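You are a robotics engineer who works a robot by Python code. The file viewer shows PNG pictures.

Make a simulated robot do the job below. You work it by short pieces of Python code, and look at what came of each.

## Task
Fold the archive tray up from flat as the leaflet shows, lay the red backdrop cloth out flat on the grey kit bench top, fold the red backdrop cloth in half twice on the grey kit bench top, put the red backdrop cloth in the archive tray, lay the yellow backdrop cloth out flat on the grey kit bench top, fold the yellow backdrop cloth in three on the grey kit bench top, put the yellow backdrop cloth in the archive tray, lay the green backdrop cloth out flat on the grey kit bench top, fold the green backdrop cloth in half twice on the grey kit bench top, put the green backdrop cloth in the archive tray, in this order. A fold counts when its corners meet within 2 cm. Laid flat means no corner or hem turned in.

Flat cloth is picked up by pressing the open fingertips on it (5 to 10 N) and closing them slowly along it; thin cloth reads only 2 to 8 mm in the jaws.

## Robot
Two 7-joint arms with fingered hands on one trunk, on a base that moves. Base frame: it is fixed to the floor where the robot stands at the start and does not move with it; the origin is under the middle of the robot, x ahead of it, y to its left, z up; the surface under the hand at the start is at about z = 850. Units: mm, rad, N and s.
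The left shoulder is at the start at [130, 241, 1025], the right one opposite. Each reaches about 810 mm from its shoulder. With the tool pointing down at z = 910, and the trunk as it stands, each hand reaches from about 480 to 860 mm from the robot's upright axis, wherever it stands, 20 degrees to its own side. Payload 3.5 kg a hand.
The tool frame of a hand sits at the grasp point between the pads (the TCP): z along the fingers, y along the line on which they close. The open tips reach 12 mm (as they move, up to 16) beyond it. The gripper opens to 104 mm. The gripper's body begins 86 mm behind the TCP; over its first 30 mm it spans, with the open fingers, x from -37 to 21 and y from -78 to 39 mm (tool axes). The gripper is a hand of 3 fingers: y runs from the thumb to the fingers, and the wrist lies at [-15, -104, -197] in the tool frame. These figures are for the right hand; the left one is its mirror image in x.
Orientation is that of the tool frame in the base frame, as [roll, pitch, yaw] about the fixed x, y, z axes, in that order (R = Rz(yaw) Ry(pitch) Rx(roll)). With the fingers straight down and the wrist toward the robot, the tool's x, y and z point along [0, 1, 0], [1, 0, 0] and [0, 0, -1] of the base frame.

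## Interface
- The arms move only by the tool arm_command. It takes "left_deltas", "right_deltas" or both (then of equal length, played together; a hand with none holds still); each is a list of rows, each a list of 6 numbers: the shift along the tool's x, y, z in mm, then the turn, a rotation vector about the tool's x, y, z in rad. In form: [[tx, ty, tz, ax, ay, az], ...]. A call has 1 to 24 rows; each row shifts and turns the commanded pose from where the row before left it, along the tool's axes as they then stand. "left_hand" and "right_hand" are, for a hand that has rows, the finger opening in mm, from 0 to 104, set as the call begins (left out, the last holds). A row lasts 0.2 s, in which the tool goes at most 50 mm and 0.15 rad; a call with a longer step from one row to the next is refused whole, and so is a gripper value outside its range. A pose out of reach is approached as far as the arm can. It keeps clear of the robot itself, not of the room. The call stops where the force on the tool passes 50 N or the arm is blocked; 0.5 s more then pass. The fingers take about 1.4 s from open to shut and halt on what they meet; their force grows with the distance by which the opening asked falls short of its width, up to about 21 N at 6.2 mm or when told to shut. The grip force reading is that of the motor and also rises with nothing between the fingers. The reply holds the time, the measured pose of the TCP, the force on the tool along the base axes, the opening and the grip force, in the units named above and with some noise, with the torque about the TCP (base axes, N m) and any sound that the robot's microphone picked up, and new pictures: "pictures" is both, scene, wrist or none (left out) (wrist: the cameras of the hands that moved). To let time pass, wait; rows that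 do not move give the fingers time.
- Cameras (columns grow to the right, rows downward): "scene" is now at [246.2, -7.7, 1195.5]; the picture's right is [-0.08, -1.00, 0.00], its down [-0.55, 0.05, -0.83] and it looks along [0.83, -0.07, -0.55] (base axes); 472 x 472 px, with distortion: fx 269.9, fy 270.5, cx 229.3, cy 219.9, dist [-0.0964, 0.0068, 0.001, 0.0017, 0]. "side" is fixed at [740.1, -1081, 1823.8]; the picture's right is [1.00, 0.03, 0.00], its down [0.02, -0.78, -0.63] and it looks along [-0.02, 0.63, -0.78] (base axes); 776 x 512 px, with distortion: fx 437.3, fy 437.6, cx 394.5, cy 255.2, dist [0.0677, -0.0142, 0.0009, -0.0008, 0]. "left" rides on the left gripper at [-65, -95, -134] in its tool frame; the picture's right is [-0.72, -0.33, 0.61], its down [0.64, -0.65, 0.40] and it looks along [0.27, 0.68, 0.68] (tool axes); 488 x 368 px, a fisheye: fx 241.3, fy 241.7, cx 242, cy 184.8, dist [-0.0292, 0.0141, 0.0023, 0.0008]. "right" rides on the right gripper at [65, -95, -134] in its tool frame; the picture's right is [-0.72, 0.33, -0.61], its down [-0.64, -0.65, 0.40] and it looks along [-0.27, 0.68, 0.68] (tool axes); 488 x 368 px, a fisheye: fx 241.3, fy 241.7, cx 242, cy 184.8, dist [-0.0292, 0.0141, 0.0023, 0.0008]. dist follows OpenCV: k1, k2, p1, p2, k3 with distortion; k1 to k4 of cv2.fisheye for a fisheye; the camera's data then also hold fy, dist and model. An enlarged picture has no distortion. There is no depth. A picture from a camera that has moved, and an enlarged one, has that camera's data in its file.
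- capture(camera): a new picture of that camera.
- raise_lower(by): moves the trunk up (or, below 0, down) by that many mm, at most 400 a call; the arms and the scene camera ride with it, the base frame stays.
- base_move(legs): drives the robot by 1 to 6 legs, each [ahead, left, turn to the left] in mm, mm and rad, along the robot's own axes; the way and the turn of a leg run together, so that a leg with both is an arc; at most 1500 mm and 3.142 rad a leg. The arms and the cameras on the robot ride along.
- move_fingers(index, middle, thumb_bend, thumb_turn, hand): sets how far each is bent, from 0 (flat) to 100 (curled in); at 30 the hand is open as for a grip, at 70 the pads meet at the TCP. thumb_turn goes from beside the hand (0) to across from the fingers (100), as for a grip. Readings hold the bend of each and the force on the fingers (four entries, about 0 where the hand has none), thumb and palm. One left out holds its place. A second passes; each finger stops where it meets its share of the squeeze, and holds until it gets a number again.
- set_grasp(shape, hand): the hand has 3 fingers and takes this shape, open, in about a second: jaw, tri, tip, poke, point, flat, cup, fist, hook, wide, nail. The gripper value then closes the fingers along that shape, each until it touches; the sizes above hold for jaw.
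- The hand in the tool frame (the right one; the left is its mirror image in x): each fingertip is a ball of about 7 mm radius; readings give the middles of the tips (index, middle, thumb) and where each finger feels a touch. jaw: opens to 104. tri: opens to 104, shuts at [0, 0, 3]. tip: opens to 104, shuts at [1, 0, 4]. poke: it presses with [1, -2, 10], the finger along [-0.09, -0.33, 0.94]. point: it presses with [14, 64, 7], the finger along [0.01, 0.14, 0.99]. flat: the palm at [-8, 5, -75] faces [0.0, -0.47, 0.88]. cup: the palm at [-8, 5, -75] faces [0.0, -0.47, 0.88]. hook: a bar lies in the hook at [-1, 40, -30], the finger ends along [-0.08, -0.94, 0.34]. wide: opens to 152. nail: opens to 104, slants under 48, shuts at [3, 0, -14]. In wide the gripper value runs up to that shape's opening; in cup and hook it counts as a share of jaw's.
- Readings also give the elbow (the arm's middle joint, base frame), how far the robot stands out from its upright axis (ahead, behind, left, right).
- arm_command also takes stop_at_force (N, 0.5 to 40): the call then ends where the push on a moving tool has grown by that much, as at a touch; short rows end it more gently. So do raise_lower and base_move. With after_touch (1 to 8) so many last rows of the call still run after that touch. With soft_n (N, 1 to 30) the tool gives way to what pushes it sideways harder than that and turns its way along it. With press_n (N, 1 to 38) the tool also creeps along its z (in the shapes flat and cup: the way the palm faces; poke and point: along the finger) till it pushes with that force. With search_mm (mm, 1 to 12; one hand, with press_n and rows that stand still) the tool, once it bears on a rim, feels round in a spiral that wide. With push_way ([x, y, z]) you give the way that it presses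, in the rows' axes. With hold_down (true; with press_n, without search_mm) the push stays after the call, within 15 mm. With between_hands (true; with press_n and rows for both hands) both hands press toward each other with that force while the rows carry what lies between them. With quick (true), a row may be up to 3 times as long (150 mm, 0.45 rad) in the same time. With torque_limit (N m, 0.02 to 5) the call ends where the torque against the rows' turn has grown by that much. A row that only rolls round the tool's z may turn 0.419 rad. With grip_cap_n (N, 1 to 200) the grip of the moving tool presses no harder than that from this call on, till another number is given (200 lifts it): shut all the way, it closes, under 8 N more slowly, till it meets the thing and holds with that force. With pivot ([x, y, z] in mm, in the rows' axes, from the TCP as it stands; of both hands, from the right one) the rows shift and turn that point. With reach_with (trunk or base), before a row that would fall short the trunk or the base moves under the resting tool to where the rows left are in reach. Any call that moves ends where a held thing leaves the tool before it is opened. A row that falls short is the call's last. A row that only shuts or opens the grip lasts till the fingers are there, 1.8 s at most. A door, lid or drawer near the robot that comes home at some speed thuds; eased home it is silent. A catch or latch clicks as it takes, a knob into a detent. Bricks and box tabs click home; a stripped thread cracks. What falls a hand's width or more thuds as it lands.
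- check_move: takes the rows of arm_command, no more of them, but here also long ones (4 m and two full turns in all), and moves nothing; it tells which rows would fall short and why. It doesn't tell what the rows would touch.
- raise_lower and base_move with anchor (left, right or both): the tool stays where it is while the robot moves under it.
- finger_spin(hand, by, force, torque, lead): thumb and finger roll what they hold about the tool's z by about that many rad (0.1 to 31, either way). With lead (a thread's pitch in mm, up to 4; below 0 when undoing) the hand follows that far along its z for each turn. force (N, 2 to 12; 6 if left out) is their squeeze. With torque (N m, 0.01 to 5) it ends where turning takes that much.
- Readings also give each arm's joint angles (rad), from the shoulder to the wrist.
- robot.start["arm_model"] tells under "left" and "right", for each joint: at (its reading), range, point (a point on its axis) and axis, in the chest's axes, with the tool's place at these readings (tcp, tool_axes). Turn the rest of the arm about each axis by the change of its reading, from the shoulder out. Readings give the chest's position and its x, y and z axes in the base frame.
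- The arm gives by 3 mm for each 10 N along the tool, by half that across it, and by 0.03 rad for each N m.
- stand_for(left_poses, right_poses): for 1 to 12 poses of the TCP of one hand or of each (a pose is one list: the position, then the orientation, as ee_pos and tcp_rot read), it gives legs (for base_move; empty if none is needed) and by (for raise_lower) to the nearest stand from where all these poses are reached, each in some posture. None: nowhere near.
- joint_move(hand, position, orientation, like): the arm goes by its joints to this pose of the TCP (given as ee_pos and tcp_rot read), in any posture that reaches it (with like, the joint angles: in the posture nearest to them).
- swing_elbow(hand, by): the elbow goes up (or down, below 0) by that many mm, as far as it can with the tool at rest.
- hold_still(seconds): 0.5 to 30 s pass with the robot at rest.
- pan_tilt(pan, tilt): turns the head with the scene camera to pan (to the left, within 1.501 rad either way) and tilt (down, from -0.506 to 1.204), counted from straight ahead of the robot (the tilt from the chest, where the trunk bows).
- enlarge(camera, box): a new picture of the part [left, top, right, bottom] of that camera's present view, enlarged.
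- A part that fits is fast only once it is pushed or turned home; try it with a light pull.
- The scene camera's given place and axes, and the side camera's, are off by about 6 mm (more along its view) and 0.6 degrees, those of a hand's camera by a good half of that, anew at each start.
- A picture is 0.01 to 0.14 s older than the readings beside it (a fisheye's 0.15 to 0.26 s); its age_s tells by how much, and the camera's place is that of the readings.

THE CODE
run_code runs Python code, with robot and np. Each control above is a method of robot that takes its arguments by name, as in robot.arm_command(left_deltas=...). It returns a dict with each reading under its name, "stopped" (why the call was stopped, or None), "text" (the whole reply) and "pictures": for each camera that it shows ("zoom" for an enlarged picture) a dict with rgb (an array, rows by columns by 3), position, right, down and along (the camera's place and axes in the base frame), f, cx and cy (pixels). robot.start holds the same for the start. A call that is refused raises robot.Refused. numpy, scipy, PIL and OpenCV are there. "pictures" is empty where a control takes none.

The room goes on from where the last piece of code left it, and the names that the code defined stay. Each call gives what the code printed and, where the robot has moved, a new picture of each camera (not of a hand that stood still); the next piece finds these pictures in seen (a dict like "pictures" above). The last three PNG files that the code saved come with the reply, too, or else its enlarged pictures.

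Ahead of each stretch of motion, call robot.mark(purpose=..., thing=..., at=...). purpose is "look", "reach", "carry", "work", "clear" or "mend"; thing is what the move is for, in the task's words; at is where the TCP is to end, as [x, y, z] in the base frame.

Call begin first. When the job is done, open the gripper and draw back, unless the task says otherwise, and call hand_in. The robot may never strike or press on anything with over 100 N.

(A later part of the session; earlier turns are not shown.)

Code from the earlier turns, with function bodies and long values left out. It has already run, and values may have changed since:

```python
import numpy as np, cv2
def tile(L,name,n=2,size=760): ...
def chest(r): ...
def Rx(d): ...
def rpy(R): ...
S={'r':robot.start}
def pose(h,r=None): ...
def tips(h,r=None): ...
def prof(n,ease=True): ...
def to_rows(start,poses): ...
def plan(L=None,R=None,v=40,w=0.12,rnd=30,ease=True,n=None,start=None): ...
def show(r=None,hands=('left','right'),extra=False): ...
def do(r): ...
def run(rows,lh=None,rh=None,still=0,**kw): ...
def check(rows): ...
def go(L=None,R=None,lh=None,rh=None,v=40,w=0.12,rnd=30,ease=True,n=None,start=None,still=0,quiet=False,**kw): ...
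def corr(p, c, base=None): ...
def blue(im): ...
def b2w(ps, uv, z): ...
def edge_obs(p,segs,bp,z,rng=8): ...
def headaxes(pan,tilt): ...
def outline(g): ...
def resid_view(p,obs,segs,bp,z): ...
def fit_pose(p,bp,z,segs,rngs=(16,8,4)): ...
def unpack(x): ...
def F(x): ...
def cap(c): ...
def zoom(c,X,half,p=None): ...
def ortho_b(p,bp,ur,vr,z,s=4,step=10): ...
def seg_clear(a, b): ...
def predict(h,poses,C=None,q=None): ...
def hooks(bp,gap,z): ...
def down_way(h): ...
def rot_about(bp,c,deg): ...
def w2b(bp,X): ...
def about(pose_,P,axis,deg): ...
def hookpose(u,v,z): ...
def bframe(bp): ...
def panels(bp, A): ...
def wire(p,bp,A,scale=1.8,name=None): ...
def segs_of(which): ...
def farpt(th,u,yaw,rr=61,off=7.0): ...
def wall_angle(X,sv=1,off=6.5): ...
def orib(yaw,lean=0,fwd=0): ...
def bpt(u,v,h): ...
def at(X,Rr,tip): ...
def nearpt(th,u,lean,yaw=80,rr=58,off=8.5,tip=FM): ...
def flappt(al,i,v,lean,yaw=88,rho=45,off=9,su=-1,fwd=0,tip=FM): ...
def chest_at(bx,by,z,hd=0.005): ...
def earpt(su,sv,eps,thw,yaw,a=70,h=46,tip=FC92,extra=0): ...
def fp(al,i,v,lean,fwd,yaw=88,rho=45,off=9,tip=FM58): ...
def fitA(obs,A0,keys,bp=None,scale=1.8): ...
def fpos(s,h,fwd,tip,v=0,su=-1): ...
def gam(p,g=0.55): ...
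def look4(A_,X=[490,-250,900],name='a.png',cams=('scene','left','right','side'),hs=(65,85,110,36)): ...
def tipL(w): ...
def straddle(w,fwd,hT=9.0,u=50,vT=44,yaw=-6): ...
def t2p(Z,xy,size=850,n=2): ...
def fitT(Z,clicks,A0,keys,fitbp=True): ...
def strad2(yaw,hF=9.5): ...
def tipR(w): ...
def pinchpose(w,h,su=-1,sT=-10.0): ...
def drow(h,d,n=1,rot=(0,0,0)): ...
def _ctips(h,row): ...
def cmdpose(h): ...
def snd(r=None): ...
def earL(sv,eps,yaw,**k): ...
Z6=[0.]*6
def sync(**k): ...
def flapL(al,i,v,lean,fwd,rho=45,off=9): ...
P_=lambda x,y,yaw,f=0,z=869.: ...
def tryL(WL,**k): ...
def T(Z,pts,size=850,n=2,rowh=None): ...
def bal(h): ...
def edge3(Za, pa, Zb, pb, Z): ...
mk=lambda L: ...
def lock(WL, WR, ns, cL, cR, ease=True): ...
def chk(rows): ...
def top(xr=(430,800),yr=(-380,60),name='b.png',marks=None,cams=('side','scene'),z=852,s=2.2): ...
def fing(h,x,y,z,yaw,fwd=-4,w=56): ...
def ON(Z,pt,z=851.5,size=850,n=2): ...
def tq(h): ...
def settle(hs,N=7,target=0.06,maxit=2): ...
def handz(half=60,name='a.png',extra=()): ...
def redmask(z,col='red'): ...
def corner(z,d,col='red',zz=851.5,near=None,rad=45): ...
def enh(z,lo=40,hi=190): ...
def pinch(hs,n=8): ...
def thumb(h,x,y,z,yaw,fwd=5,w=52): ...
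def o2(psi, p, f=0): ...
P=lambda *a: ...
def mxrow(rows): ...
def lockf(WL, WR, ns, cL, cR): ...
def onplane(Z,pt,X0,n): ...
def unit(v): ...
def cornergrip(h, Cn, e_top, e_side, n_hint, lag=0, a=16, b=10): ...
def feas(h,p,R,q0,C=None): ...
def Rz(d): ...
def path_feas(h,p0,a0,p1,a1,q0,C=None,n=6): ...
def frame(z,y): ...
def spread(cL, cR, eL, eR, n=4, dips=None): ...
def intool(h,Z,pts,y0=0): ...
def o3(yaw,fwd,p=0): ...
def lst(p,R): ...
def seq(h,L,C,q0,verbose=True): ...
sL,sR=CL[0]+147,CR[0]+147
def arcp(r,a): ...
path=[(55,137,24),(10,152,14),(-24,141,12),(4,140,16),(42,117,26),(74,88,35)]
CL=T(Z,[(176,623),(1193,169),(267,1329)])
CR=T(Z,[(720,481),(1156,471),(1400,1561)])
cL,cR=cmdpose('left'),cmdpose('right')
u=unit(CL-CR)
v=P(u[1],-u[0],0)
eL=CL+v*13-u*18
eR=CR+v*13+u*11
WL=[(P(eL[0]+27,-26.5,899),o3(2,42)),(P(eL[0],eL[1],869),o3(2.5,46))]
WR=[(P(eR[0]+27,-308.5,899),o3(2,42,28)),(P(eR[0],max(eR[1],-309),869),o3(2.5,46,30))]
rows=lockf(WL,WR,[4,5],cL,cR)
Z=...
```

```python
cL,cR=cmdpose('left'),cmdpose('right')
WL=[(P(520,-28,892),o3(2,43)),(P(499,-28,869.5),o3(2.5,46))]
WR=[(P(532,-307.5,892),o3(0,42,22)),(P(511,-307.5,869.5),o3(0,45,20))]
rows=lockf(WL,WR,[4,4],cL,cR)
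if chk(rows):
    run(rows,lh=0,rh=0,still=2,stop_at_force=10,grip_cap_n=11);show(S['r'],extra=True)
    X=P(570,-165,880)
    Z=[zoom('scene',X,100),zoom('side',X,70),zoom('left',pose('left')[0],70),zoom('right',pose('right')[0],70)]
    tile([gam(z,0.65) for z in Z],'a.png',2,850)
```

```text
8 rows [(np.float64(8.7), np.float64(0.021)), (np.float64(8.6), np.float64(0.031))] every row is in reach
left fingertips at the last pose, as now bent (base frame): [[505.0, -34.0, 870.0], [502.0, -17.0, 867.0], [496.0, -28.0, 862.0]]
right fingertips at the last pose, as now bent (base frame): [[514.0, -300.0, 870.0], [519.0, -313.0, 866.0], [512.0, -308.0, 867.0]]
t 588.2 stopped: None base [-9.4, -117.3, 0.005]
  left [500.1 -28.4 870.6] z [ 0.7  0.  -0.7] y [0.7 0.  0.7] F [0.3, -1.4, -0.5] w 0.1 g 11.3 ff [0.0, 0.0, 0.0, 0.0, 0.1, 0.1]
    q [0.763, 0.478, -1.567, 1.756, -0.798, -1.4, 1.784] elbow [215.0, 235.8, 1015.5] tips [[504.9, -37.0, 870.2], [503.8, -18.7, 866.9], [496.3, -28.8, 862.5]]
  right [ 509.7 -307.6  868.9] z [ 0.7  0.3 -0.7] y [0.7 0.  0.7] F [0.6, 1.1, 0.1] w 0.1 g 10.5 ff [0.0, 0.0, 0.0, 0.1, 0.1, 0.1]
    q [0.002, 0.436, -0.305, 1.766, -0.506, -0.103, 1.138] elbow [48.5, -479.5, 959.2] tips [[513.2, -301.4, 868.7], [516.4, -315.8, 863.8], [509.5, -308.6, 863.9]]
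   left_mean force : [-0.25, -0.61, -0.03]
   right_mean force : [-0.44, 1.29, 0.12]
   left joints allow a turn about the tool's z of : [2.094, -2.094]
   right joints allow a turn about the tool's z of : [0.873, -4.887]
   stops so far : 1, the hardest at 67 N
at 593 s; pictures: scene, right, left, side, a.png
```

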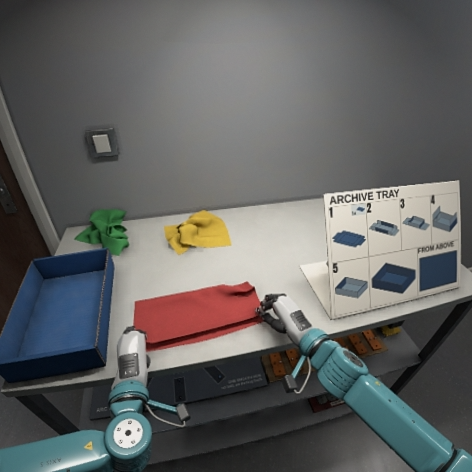

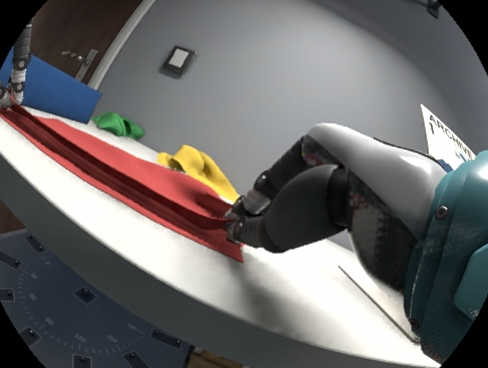

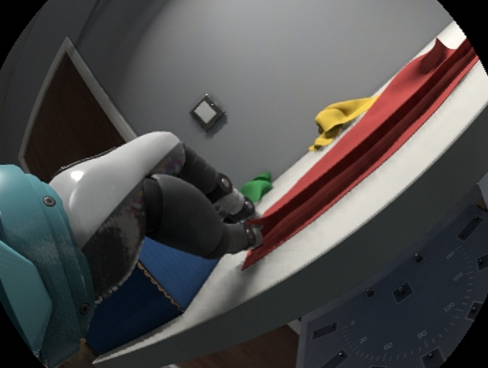

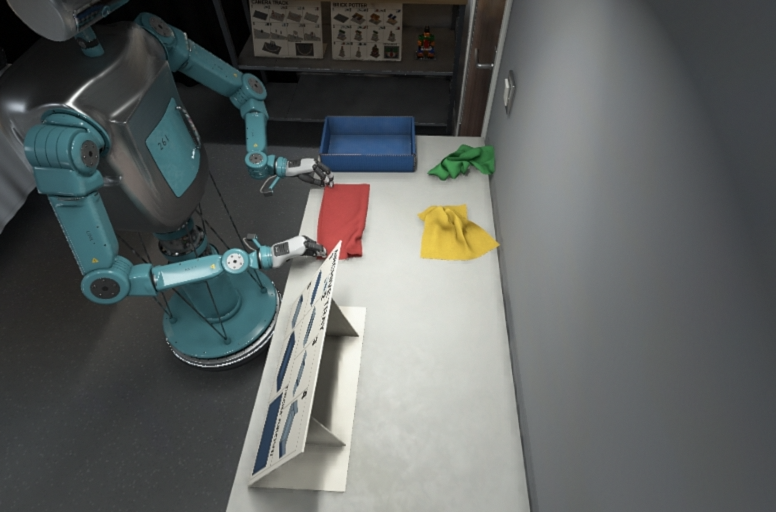

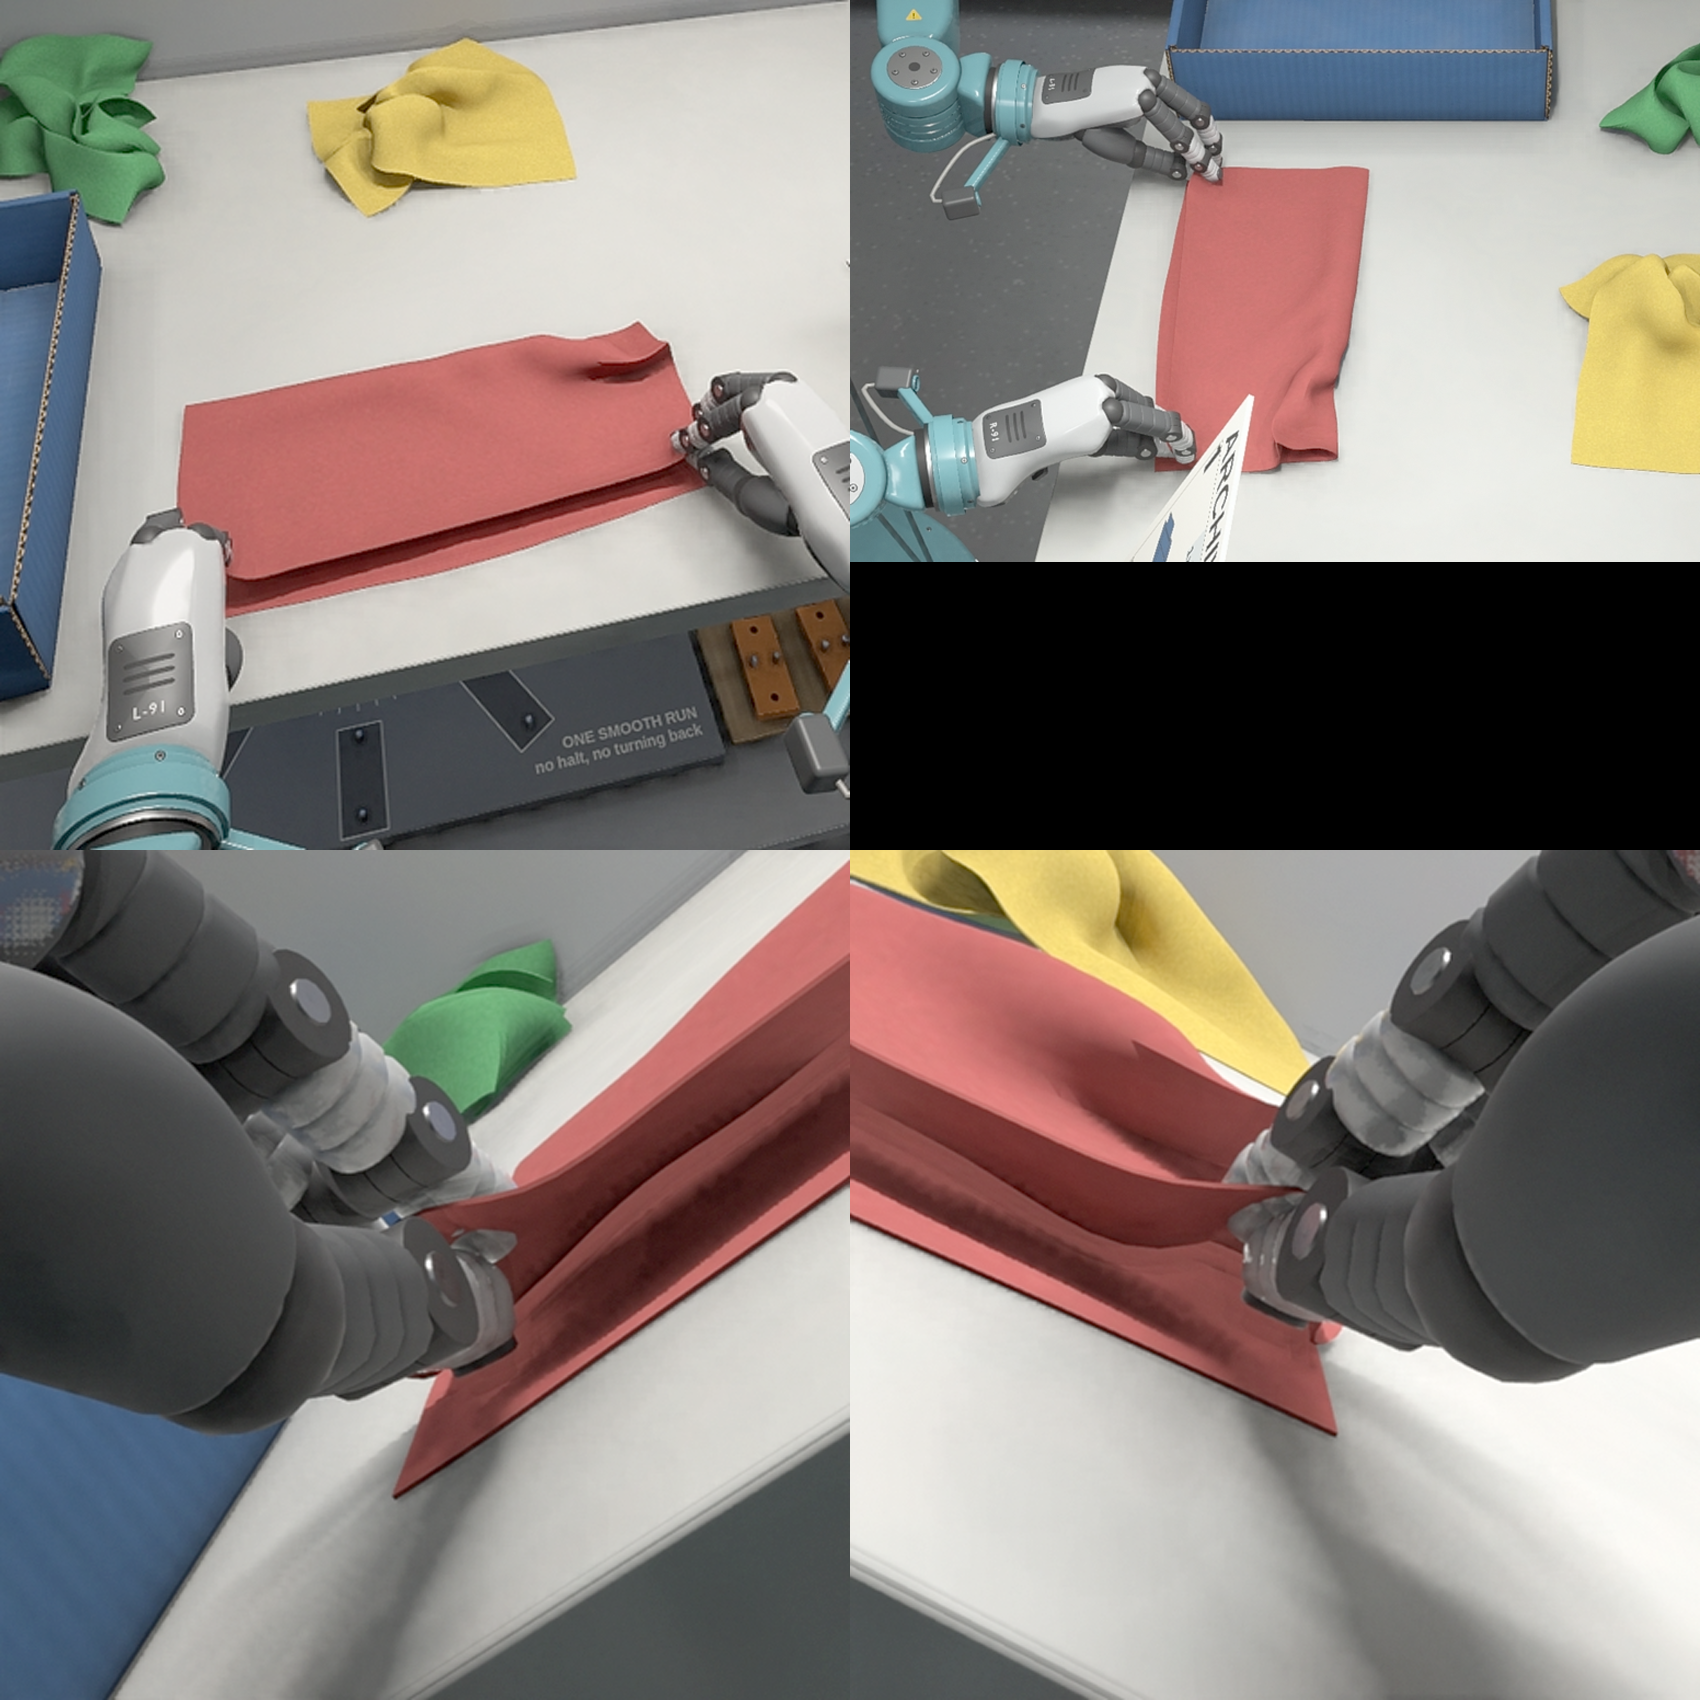

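```python
X=P(600,-290,860)
Z=[zoom('scene',X,30),zoom('side',X,22),zoom('left',X,36),zoom('right',X,60)]
tile([gam(z,0.7) for z in Z],'a.png',2,850)
```

```text
at 599 s; pictures: a.png
```

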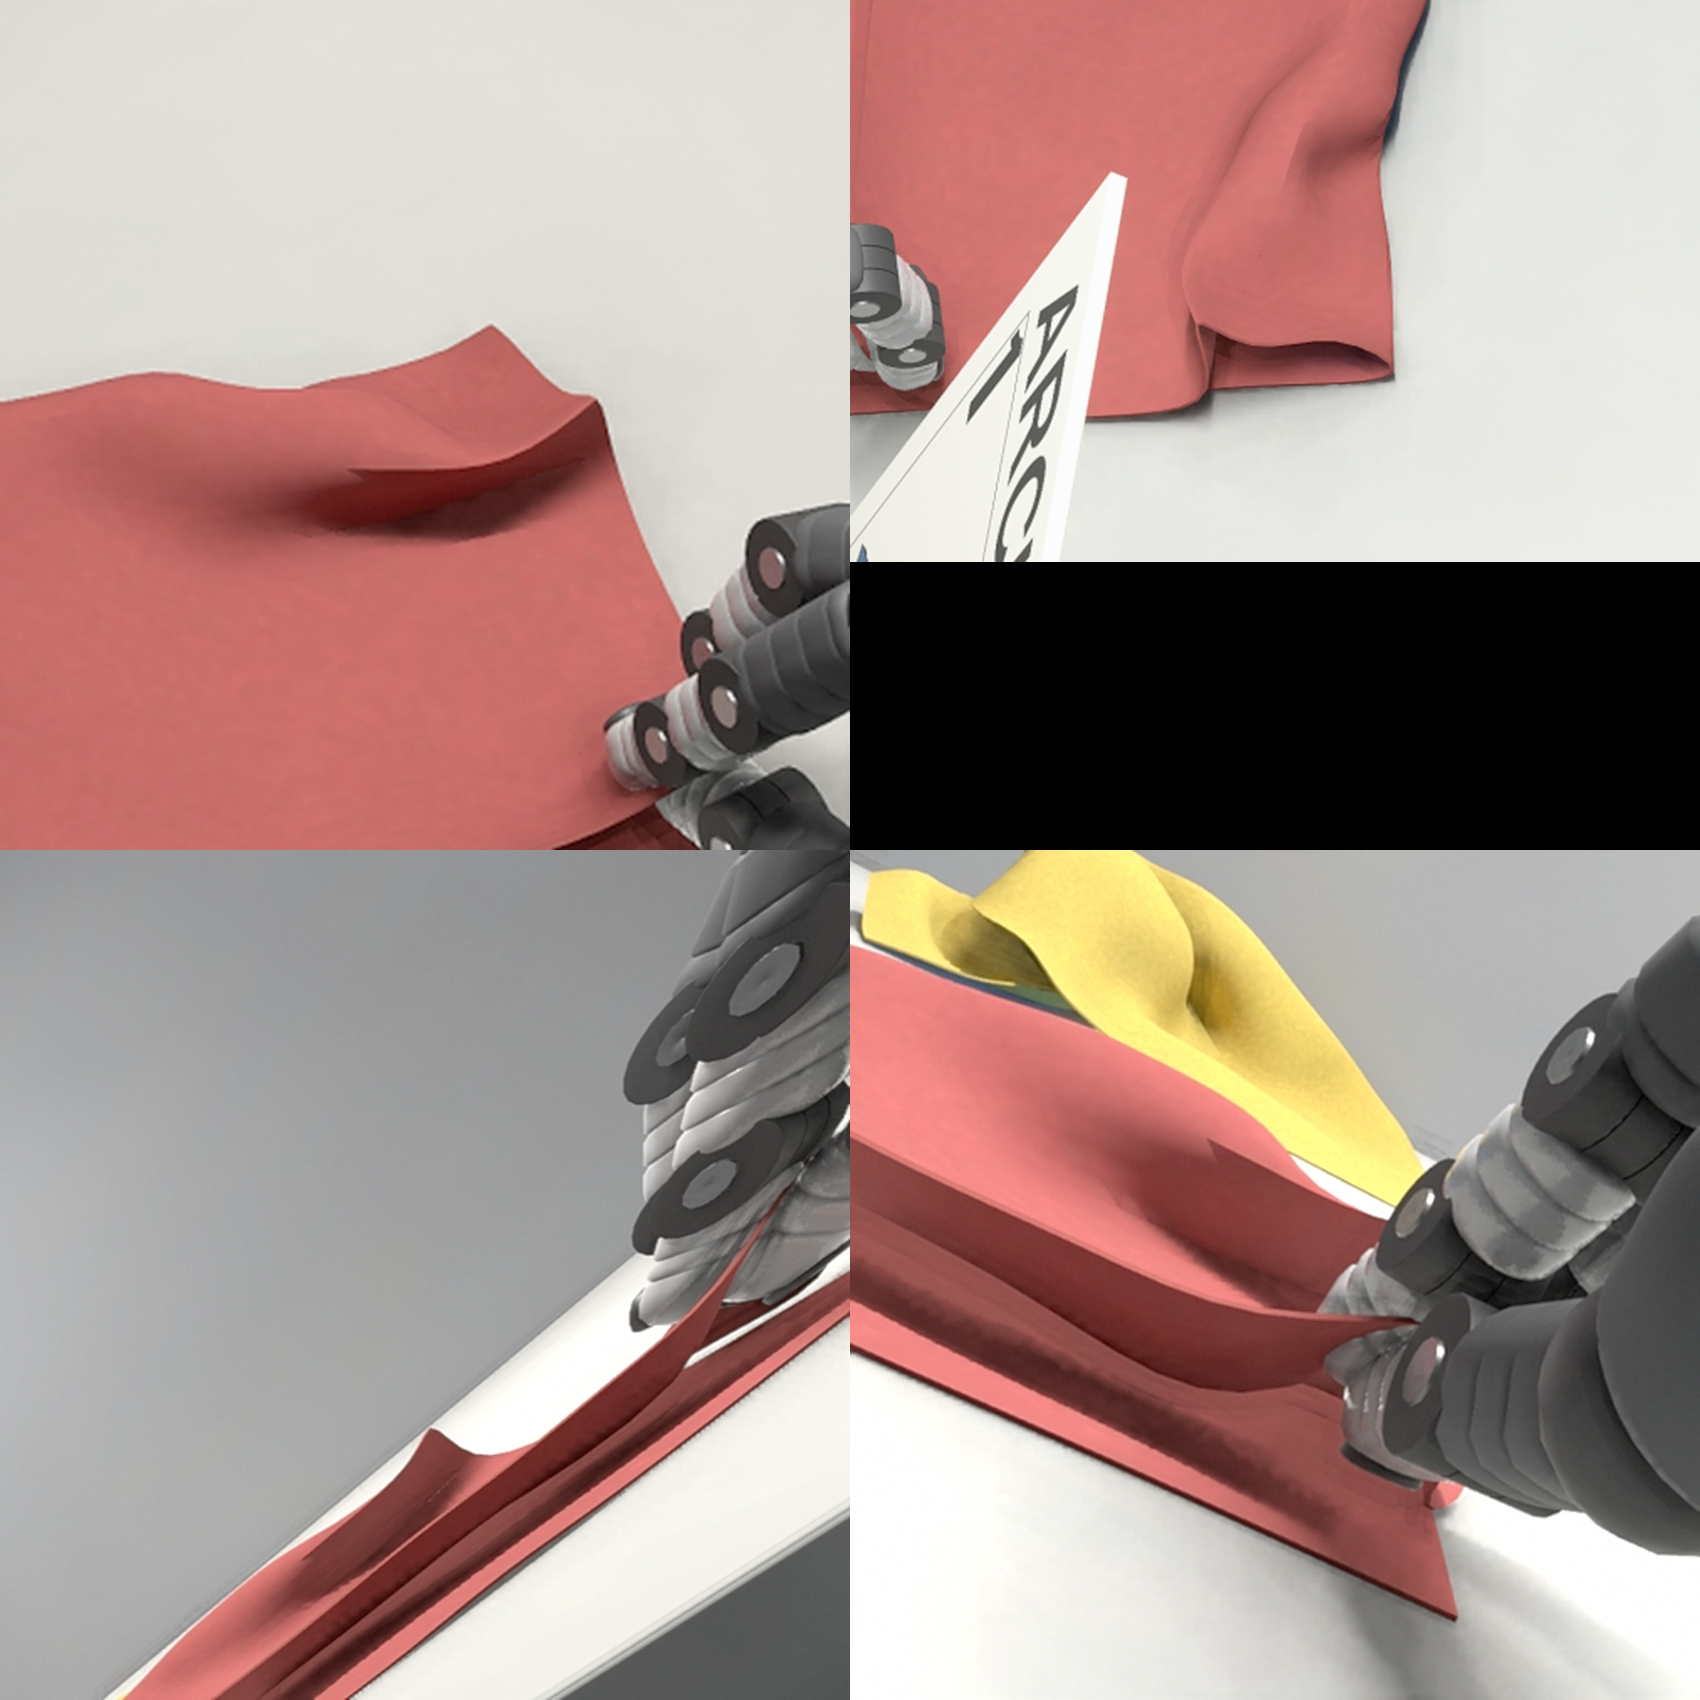

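```python
robot.mark(purpose='clear',thing='red backdrop cloth',at=[465,-28,890])
do(robot.arm_command(left_deltas=[[0,4,-1,0,0,0],[0,3,0,0,0,0],Z6],right_deltas=[[0,4,-1,0,0,0],[0,3,0,0,0,0],Z6],left_hand=15,right_hand=15))
cL,cR=cmdpose('left'),cmdpose('right')
WL=[(cL[0]+P(-22,0,1),cL[1]),(cL[0]+P(-44,0,14),cL[1])]
WR=[(cR[0]+P(-22,0,1),cR[1]),(cR[0]+P(-44,0,14),cR[1])]
rows=lockf(WL,WR,[3,3],cL,cR)
if chk(rows):
    run(rows,still=1);show(S['r'])
    X=P(570,-165,860)
    Z=[zoom('scene',X,90),zoom('side',X,60),zoom('left',P(490,-25,855),70),zoom('right',P(505,-305,855),70)]
    tile([gam(z,0.65) for z in Z],'a.png',2,850)
```

```text
6 rows [(np.float64(9.5), np.float64(0.0)), (np.float64(9.5), np.float64(0.0))] every row is in reach
left fingertips at the last pose, as now bent (base frame): [[473.0, -33.0, 897.0], [472.0, -16.0, 897.0], [450.0, -28.0, 876.0]]
right fingertips at the last pose, as now bent (base frame): [[483.0, -301.0, 899.0], [488.0, -317.0, 894.0], [462.0, -307.0, 876.0]]
t 601.5 stopped: None base [-9.5, -117.3, 0.005]
  left [460.3 -27.6 889.8] z [ 0.7  0.  -0.7] y [0.7 0.  0.7] F [-0.2, 0.1, 1.0] w 15.0 g 0.1 ff [0.1, 0.0, 0.0, 0.0, 0.0, 0.1]
  right [ 470.8 -309.4  889.5] z [ 0.7  0.3 -0.7] y [0.7 0.  0.7] F [-0.6, 0.4, -0.3] w 14.4 g 0.1 ff [0.0, 0.0, 0.0, 0.0, 0.0, 0.0]
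   left joints allow a turn about the tool's z of : [2.269, -1.92]
   right joints allow a turn about the tool's z of : [0.873, -4.887]
   stops so far : 1, the hardest at 67 N
at 601 s; pictures: scene, right, left, side, a.png
```

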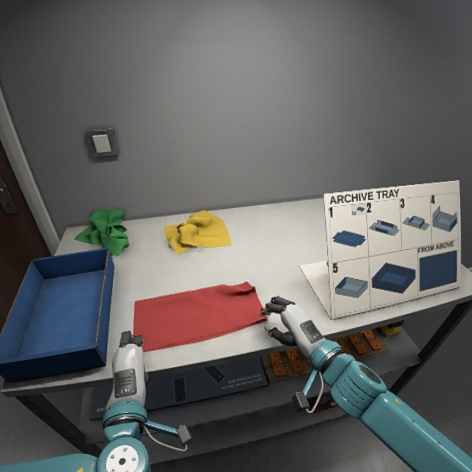

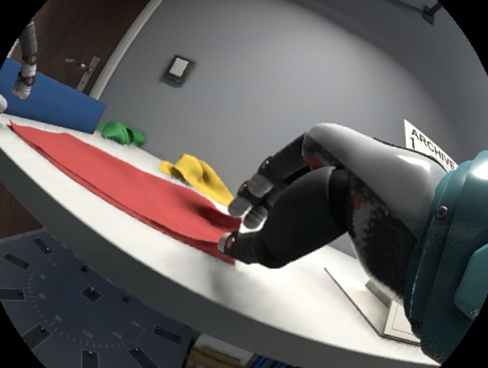

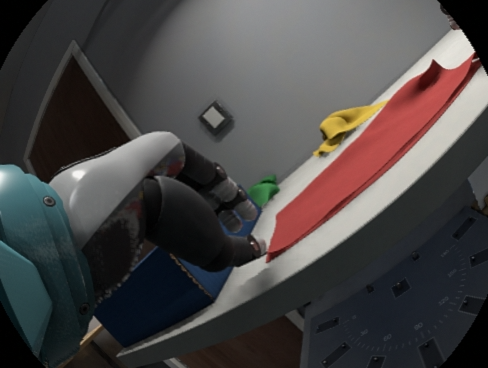

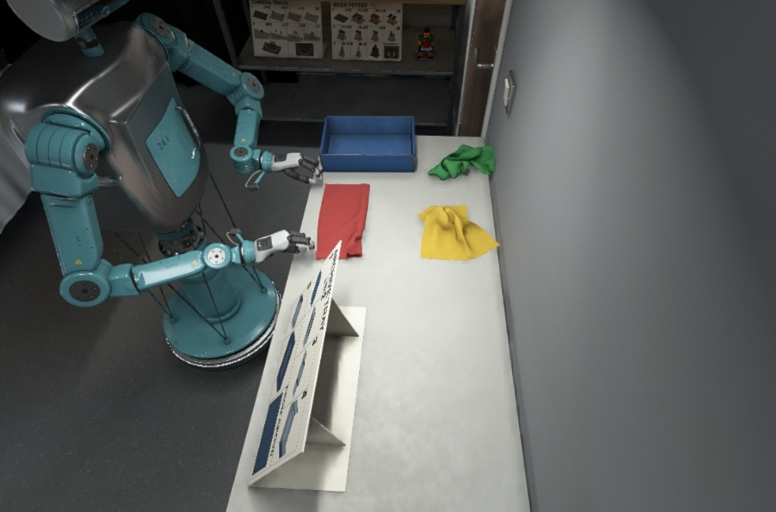

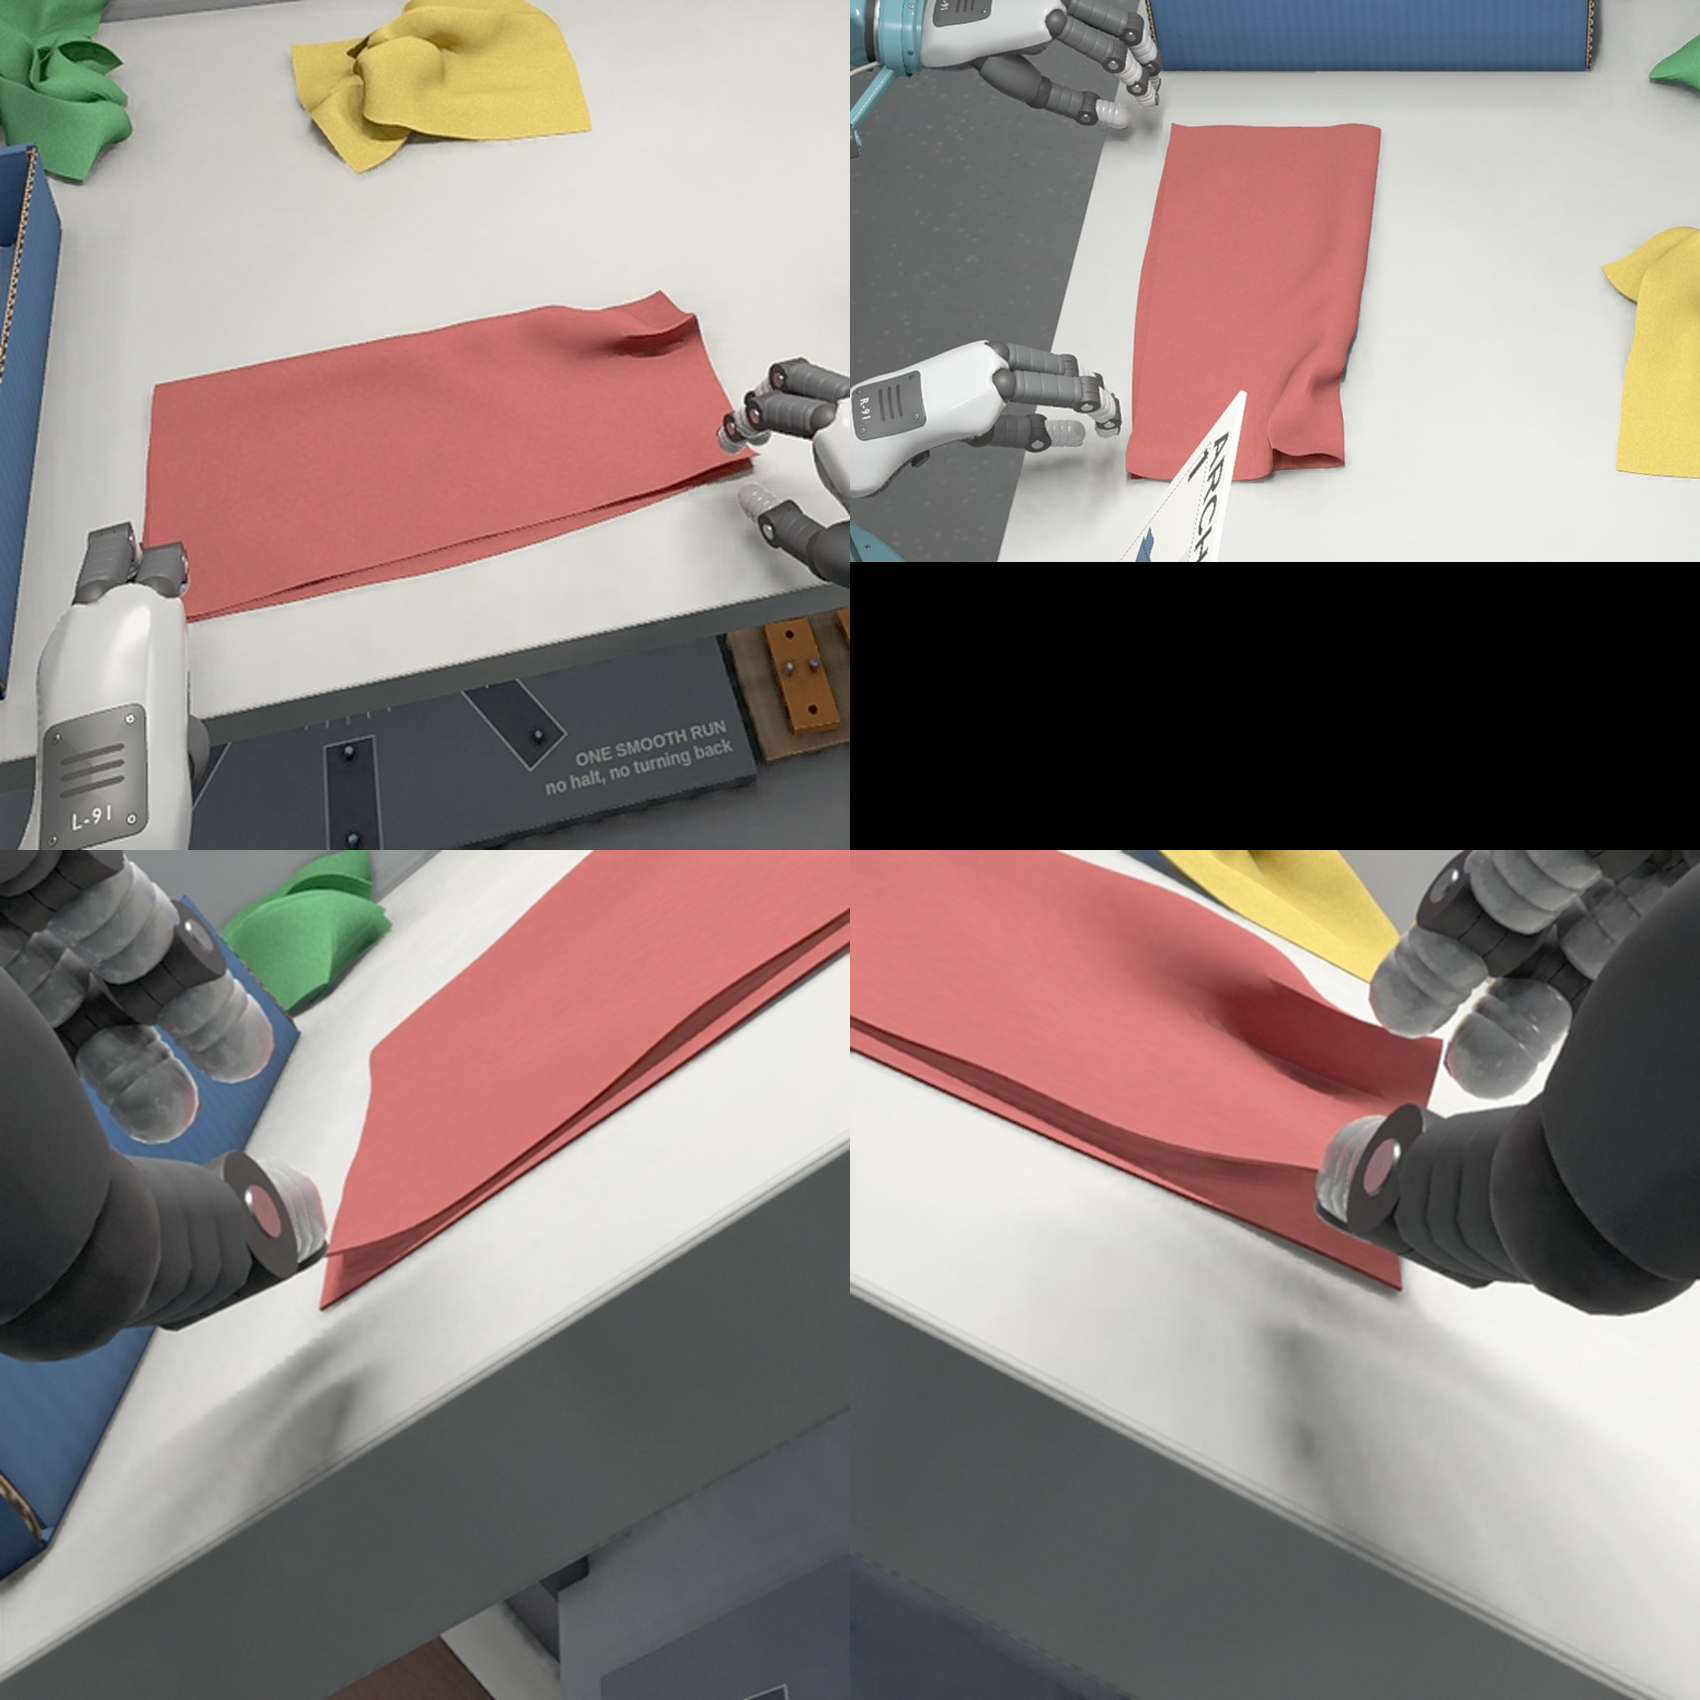

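```python
crest=T(Z,[(695,315),(1275,440),(1442,1040)])
for pt in [(1171,125),(1380,129),(1127,478),(1344,467)]: ON(Z,pt,853)
def gate(h,W,minclear=85):
    C=chest(S['r']);o=seq(h,W,C,S['r'][h+'_joint angles']);print(h,[tuple(float(v) for v in x) for x in o])
    return all(x[4]>=minclear for x in o)
cL,cR=cmdpose('left'),cmdpose('right')
tR=thumb('right',543,-289,861,0,5,15);print(tR[0])
WR=[(P(500,-303,895),o3(0,24,10)),(tR[0]+P(-16,0,8),o3(0,8,2)),tR]
WL=[(P(490,-35,900),o3(8,28)),(P(535,-46,890),o3(20,8)),(P(558,-52,880),o3(25,0))]
rows=lockf(WL,WR,[4,4,3],cL,cR)
if gate('right',WR) and chk(rows):
    robot.mark(purpose='mend',thing='red backdrop cloth',at=[float(v) for v in tR[0]])
    run(rows)
    do(robot.arm_command(right_deltas=[Z6]*4,press_n=2.5,hold_down=True));show(S['r'],extra=True)
    X=P(590,-290,860)
    Z=[zoom('scene',X,34),zoom('side',X,26),zoom('left',X,50),zoom('right',X,80)]
    tile([gam(z,0.7) for z in Z],'a.png',2,850)
```

```text
[ 584.5 -315.9  879.1] [2.5 3.2 2.2] [[604.5, -324.6], [581.8, -290.1], [757.7, -332.7]]
[482.9 -11.7 853. ]
[628.6 -12.  853. ]
[ 496.  -323.4  853. ]
[ 625.7 -311.6  853. ]
[ 557.5 -289.   864.9]
right [(0.0, 0.0, 0.47, 4.0, 163.0), (0.0, 0.0, 0.74, 4.0, 178.0), (0.0, 0.0, 0.76, 6.0, 179.0)]
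11 rows [(np.float64(12.8), np.float64(0.113)), (np.float64(14.1), np.float64(0.111))] every row is in reach
left fingertips at the last pose, as now bent (base frame): [[574.0, -51.0, 876.0], [567.0, -36.0, 876.0], [543.0, -59.0, 877.0]]
right fingertips at the last pose, as now bent (base frame): [[573.0, -283.0, 862.0], [573.0, -300.0, 862.0], [543.0, -289.0, 861.0]]
t 605.1 stopped: None base [-9.5, -117.3, 0.005]
  left [557.4 -52.  881.3] z [ 0. -0. -1.] y [0.9 0.4 0. ] F [0.6, -0.2, 0.1] w 15.1 g 0.1 ff [0.0, 0.0, 0.1, 0.1, 0.0, 0.0]
    q [0.981, 0.136, -1.087, 1.363, 0.178, -1.599, 1.368] elbow [284.8, 142.0, 1056.0] tips [[573.4, -51.3, 877.5], [566.1, -36.5, 877.5], [542.7, -58.8, 878.0]]
  right [ 559.  -288.3  863.8] z [ 0.1  0.  -1. ] y [1.  0.  0.1] F [-1.1, 0.7, 4.2] w 14.2 g 0.0 ff [0.0, 0.0, 0.0, 0.1, 0.0, 0.1]
    q [0.672, 0.449, -0.738, 1.646, 0.225, -1.225, 0.747] elbow [217.6, -469.3, 1011.6] tips [[574.4, -282.6, 861.5], [574.1, -299.0, 860.9], [544.3, -287.7, 859.6]]
   left_mean force : [-0.38, 0.19, -0.04]
   right_mean force : [-0.56, 0.29, 2.13]
   right_still pressing with : 2.5
   right joints allow a turn about the tool's z of : [1.047, -1.92]
   stops so far : 1, the hardest at 67 N
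at 605 s; pictures: scene, right, left, side, a.png
```

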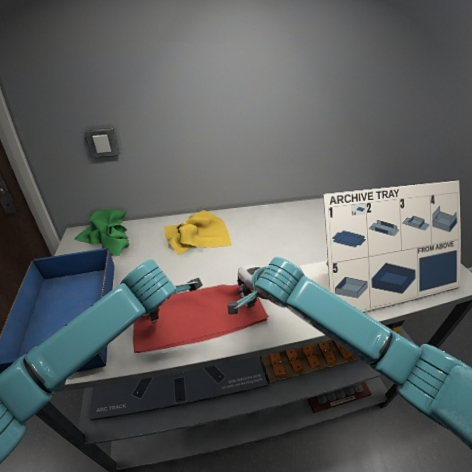

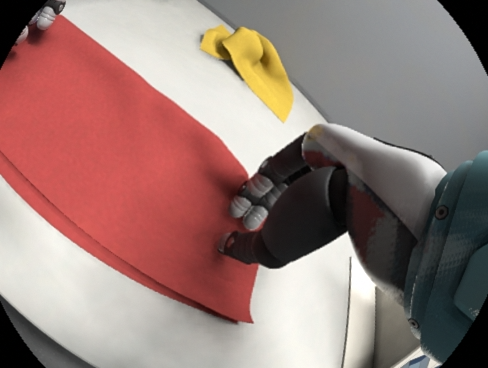

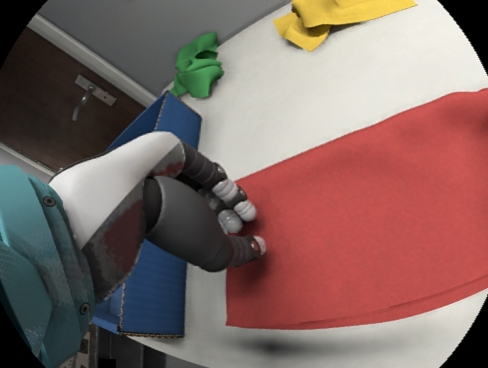

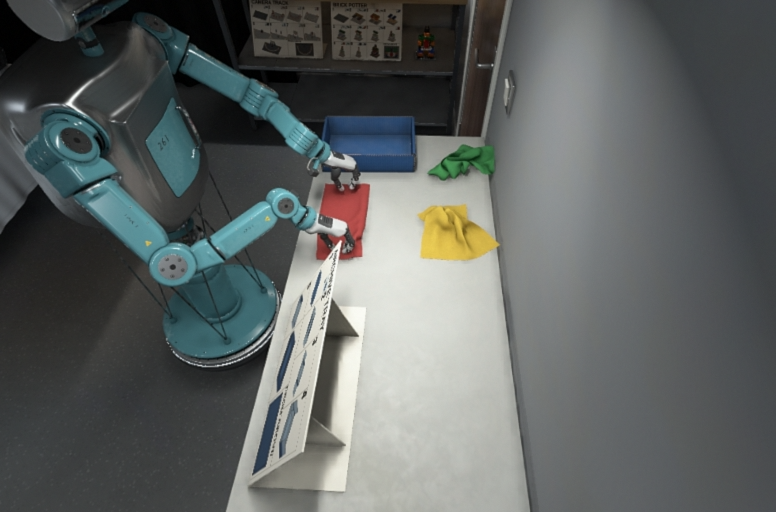

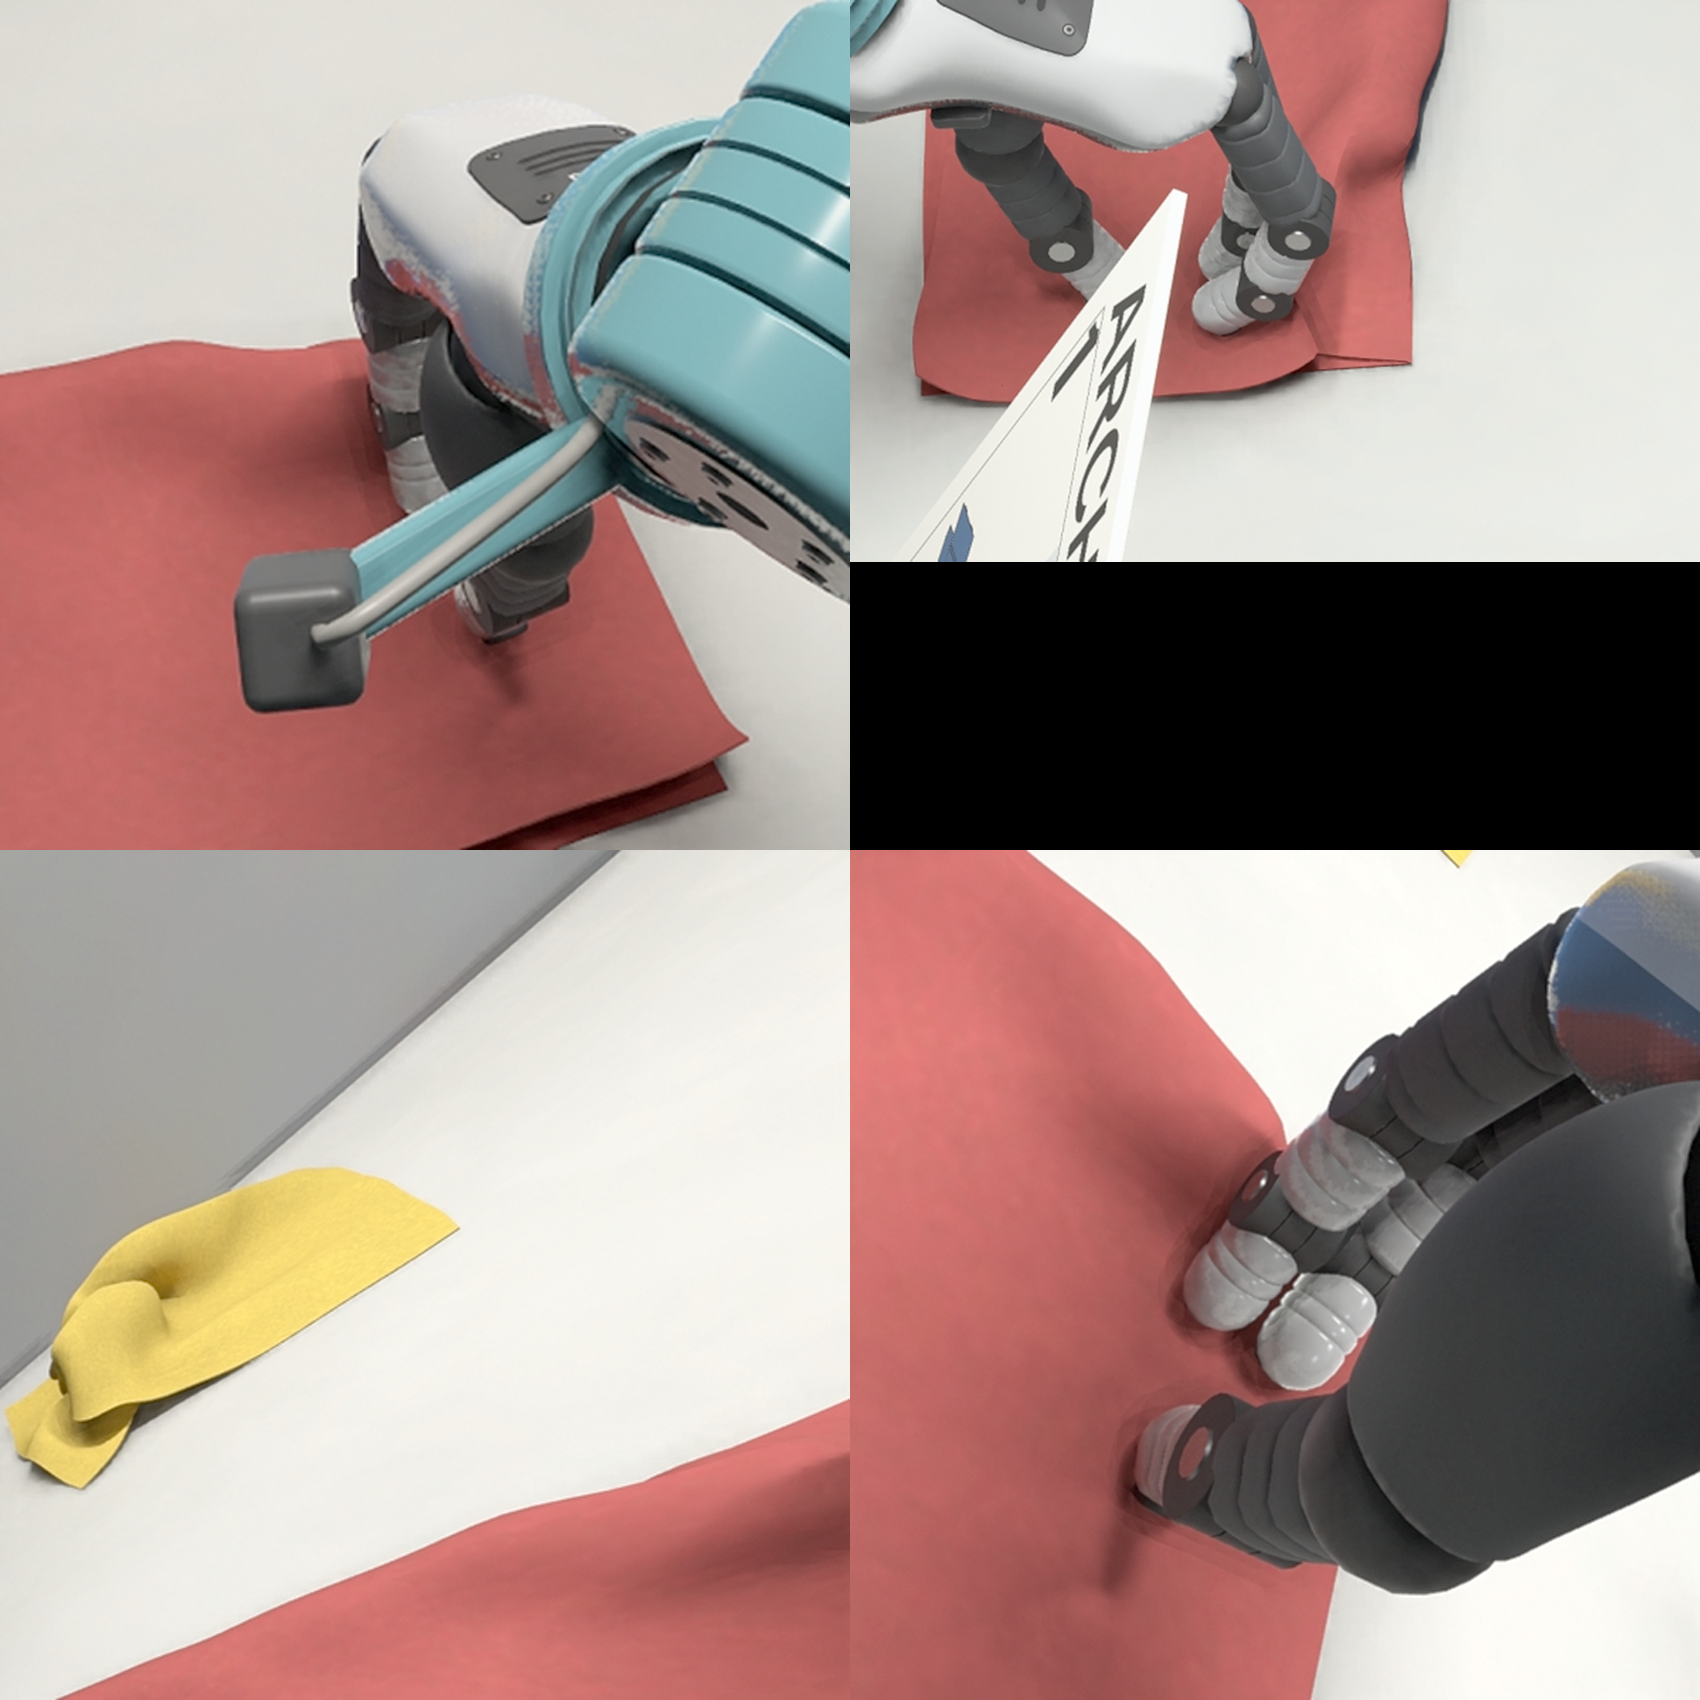

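```python
X=P(605,-310,856)
Z=[zoom('side',X,9),zoom('side',P(605,-270,856),20)]
tile([gam(z,0.7) for z in Z],'a.png',1,1300)
```

```text
at 605 s; pictures: a.png
```

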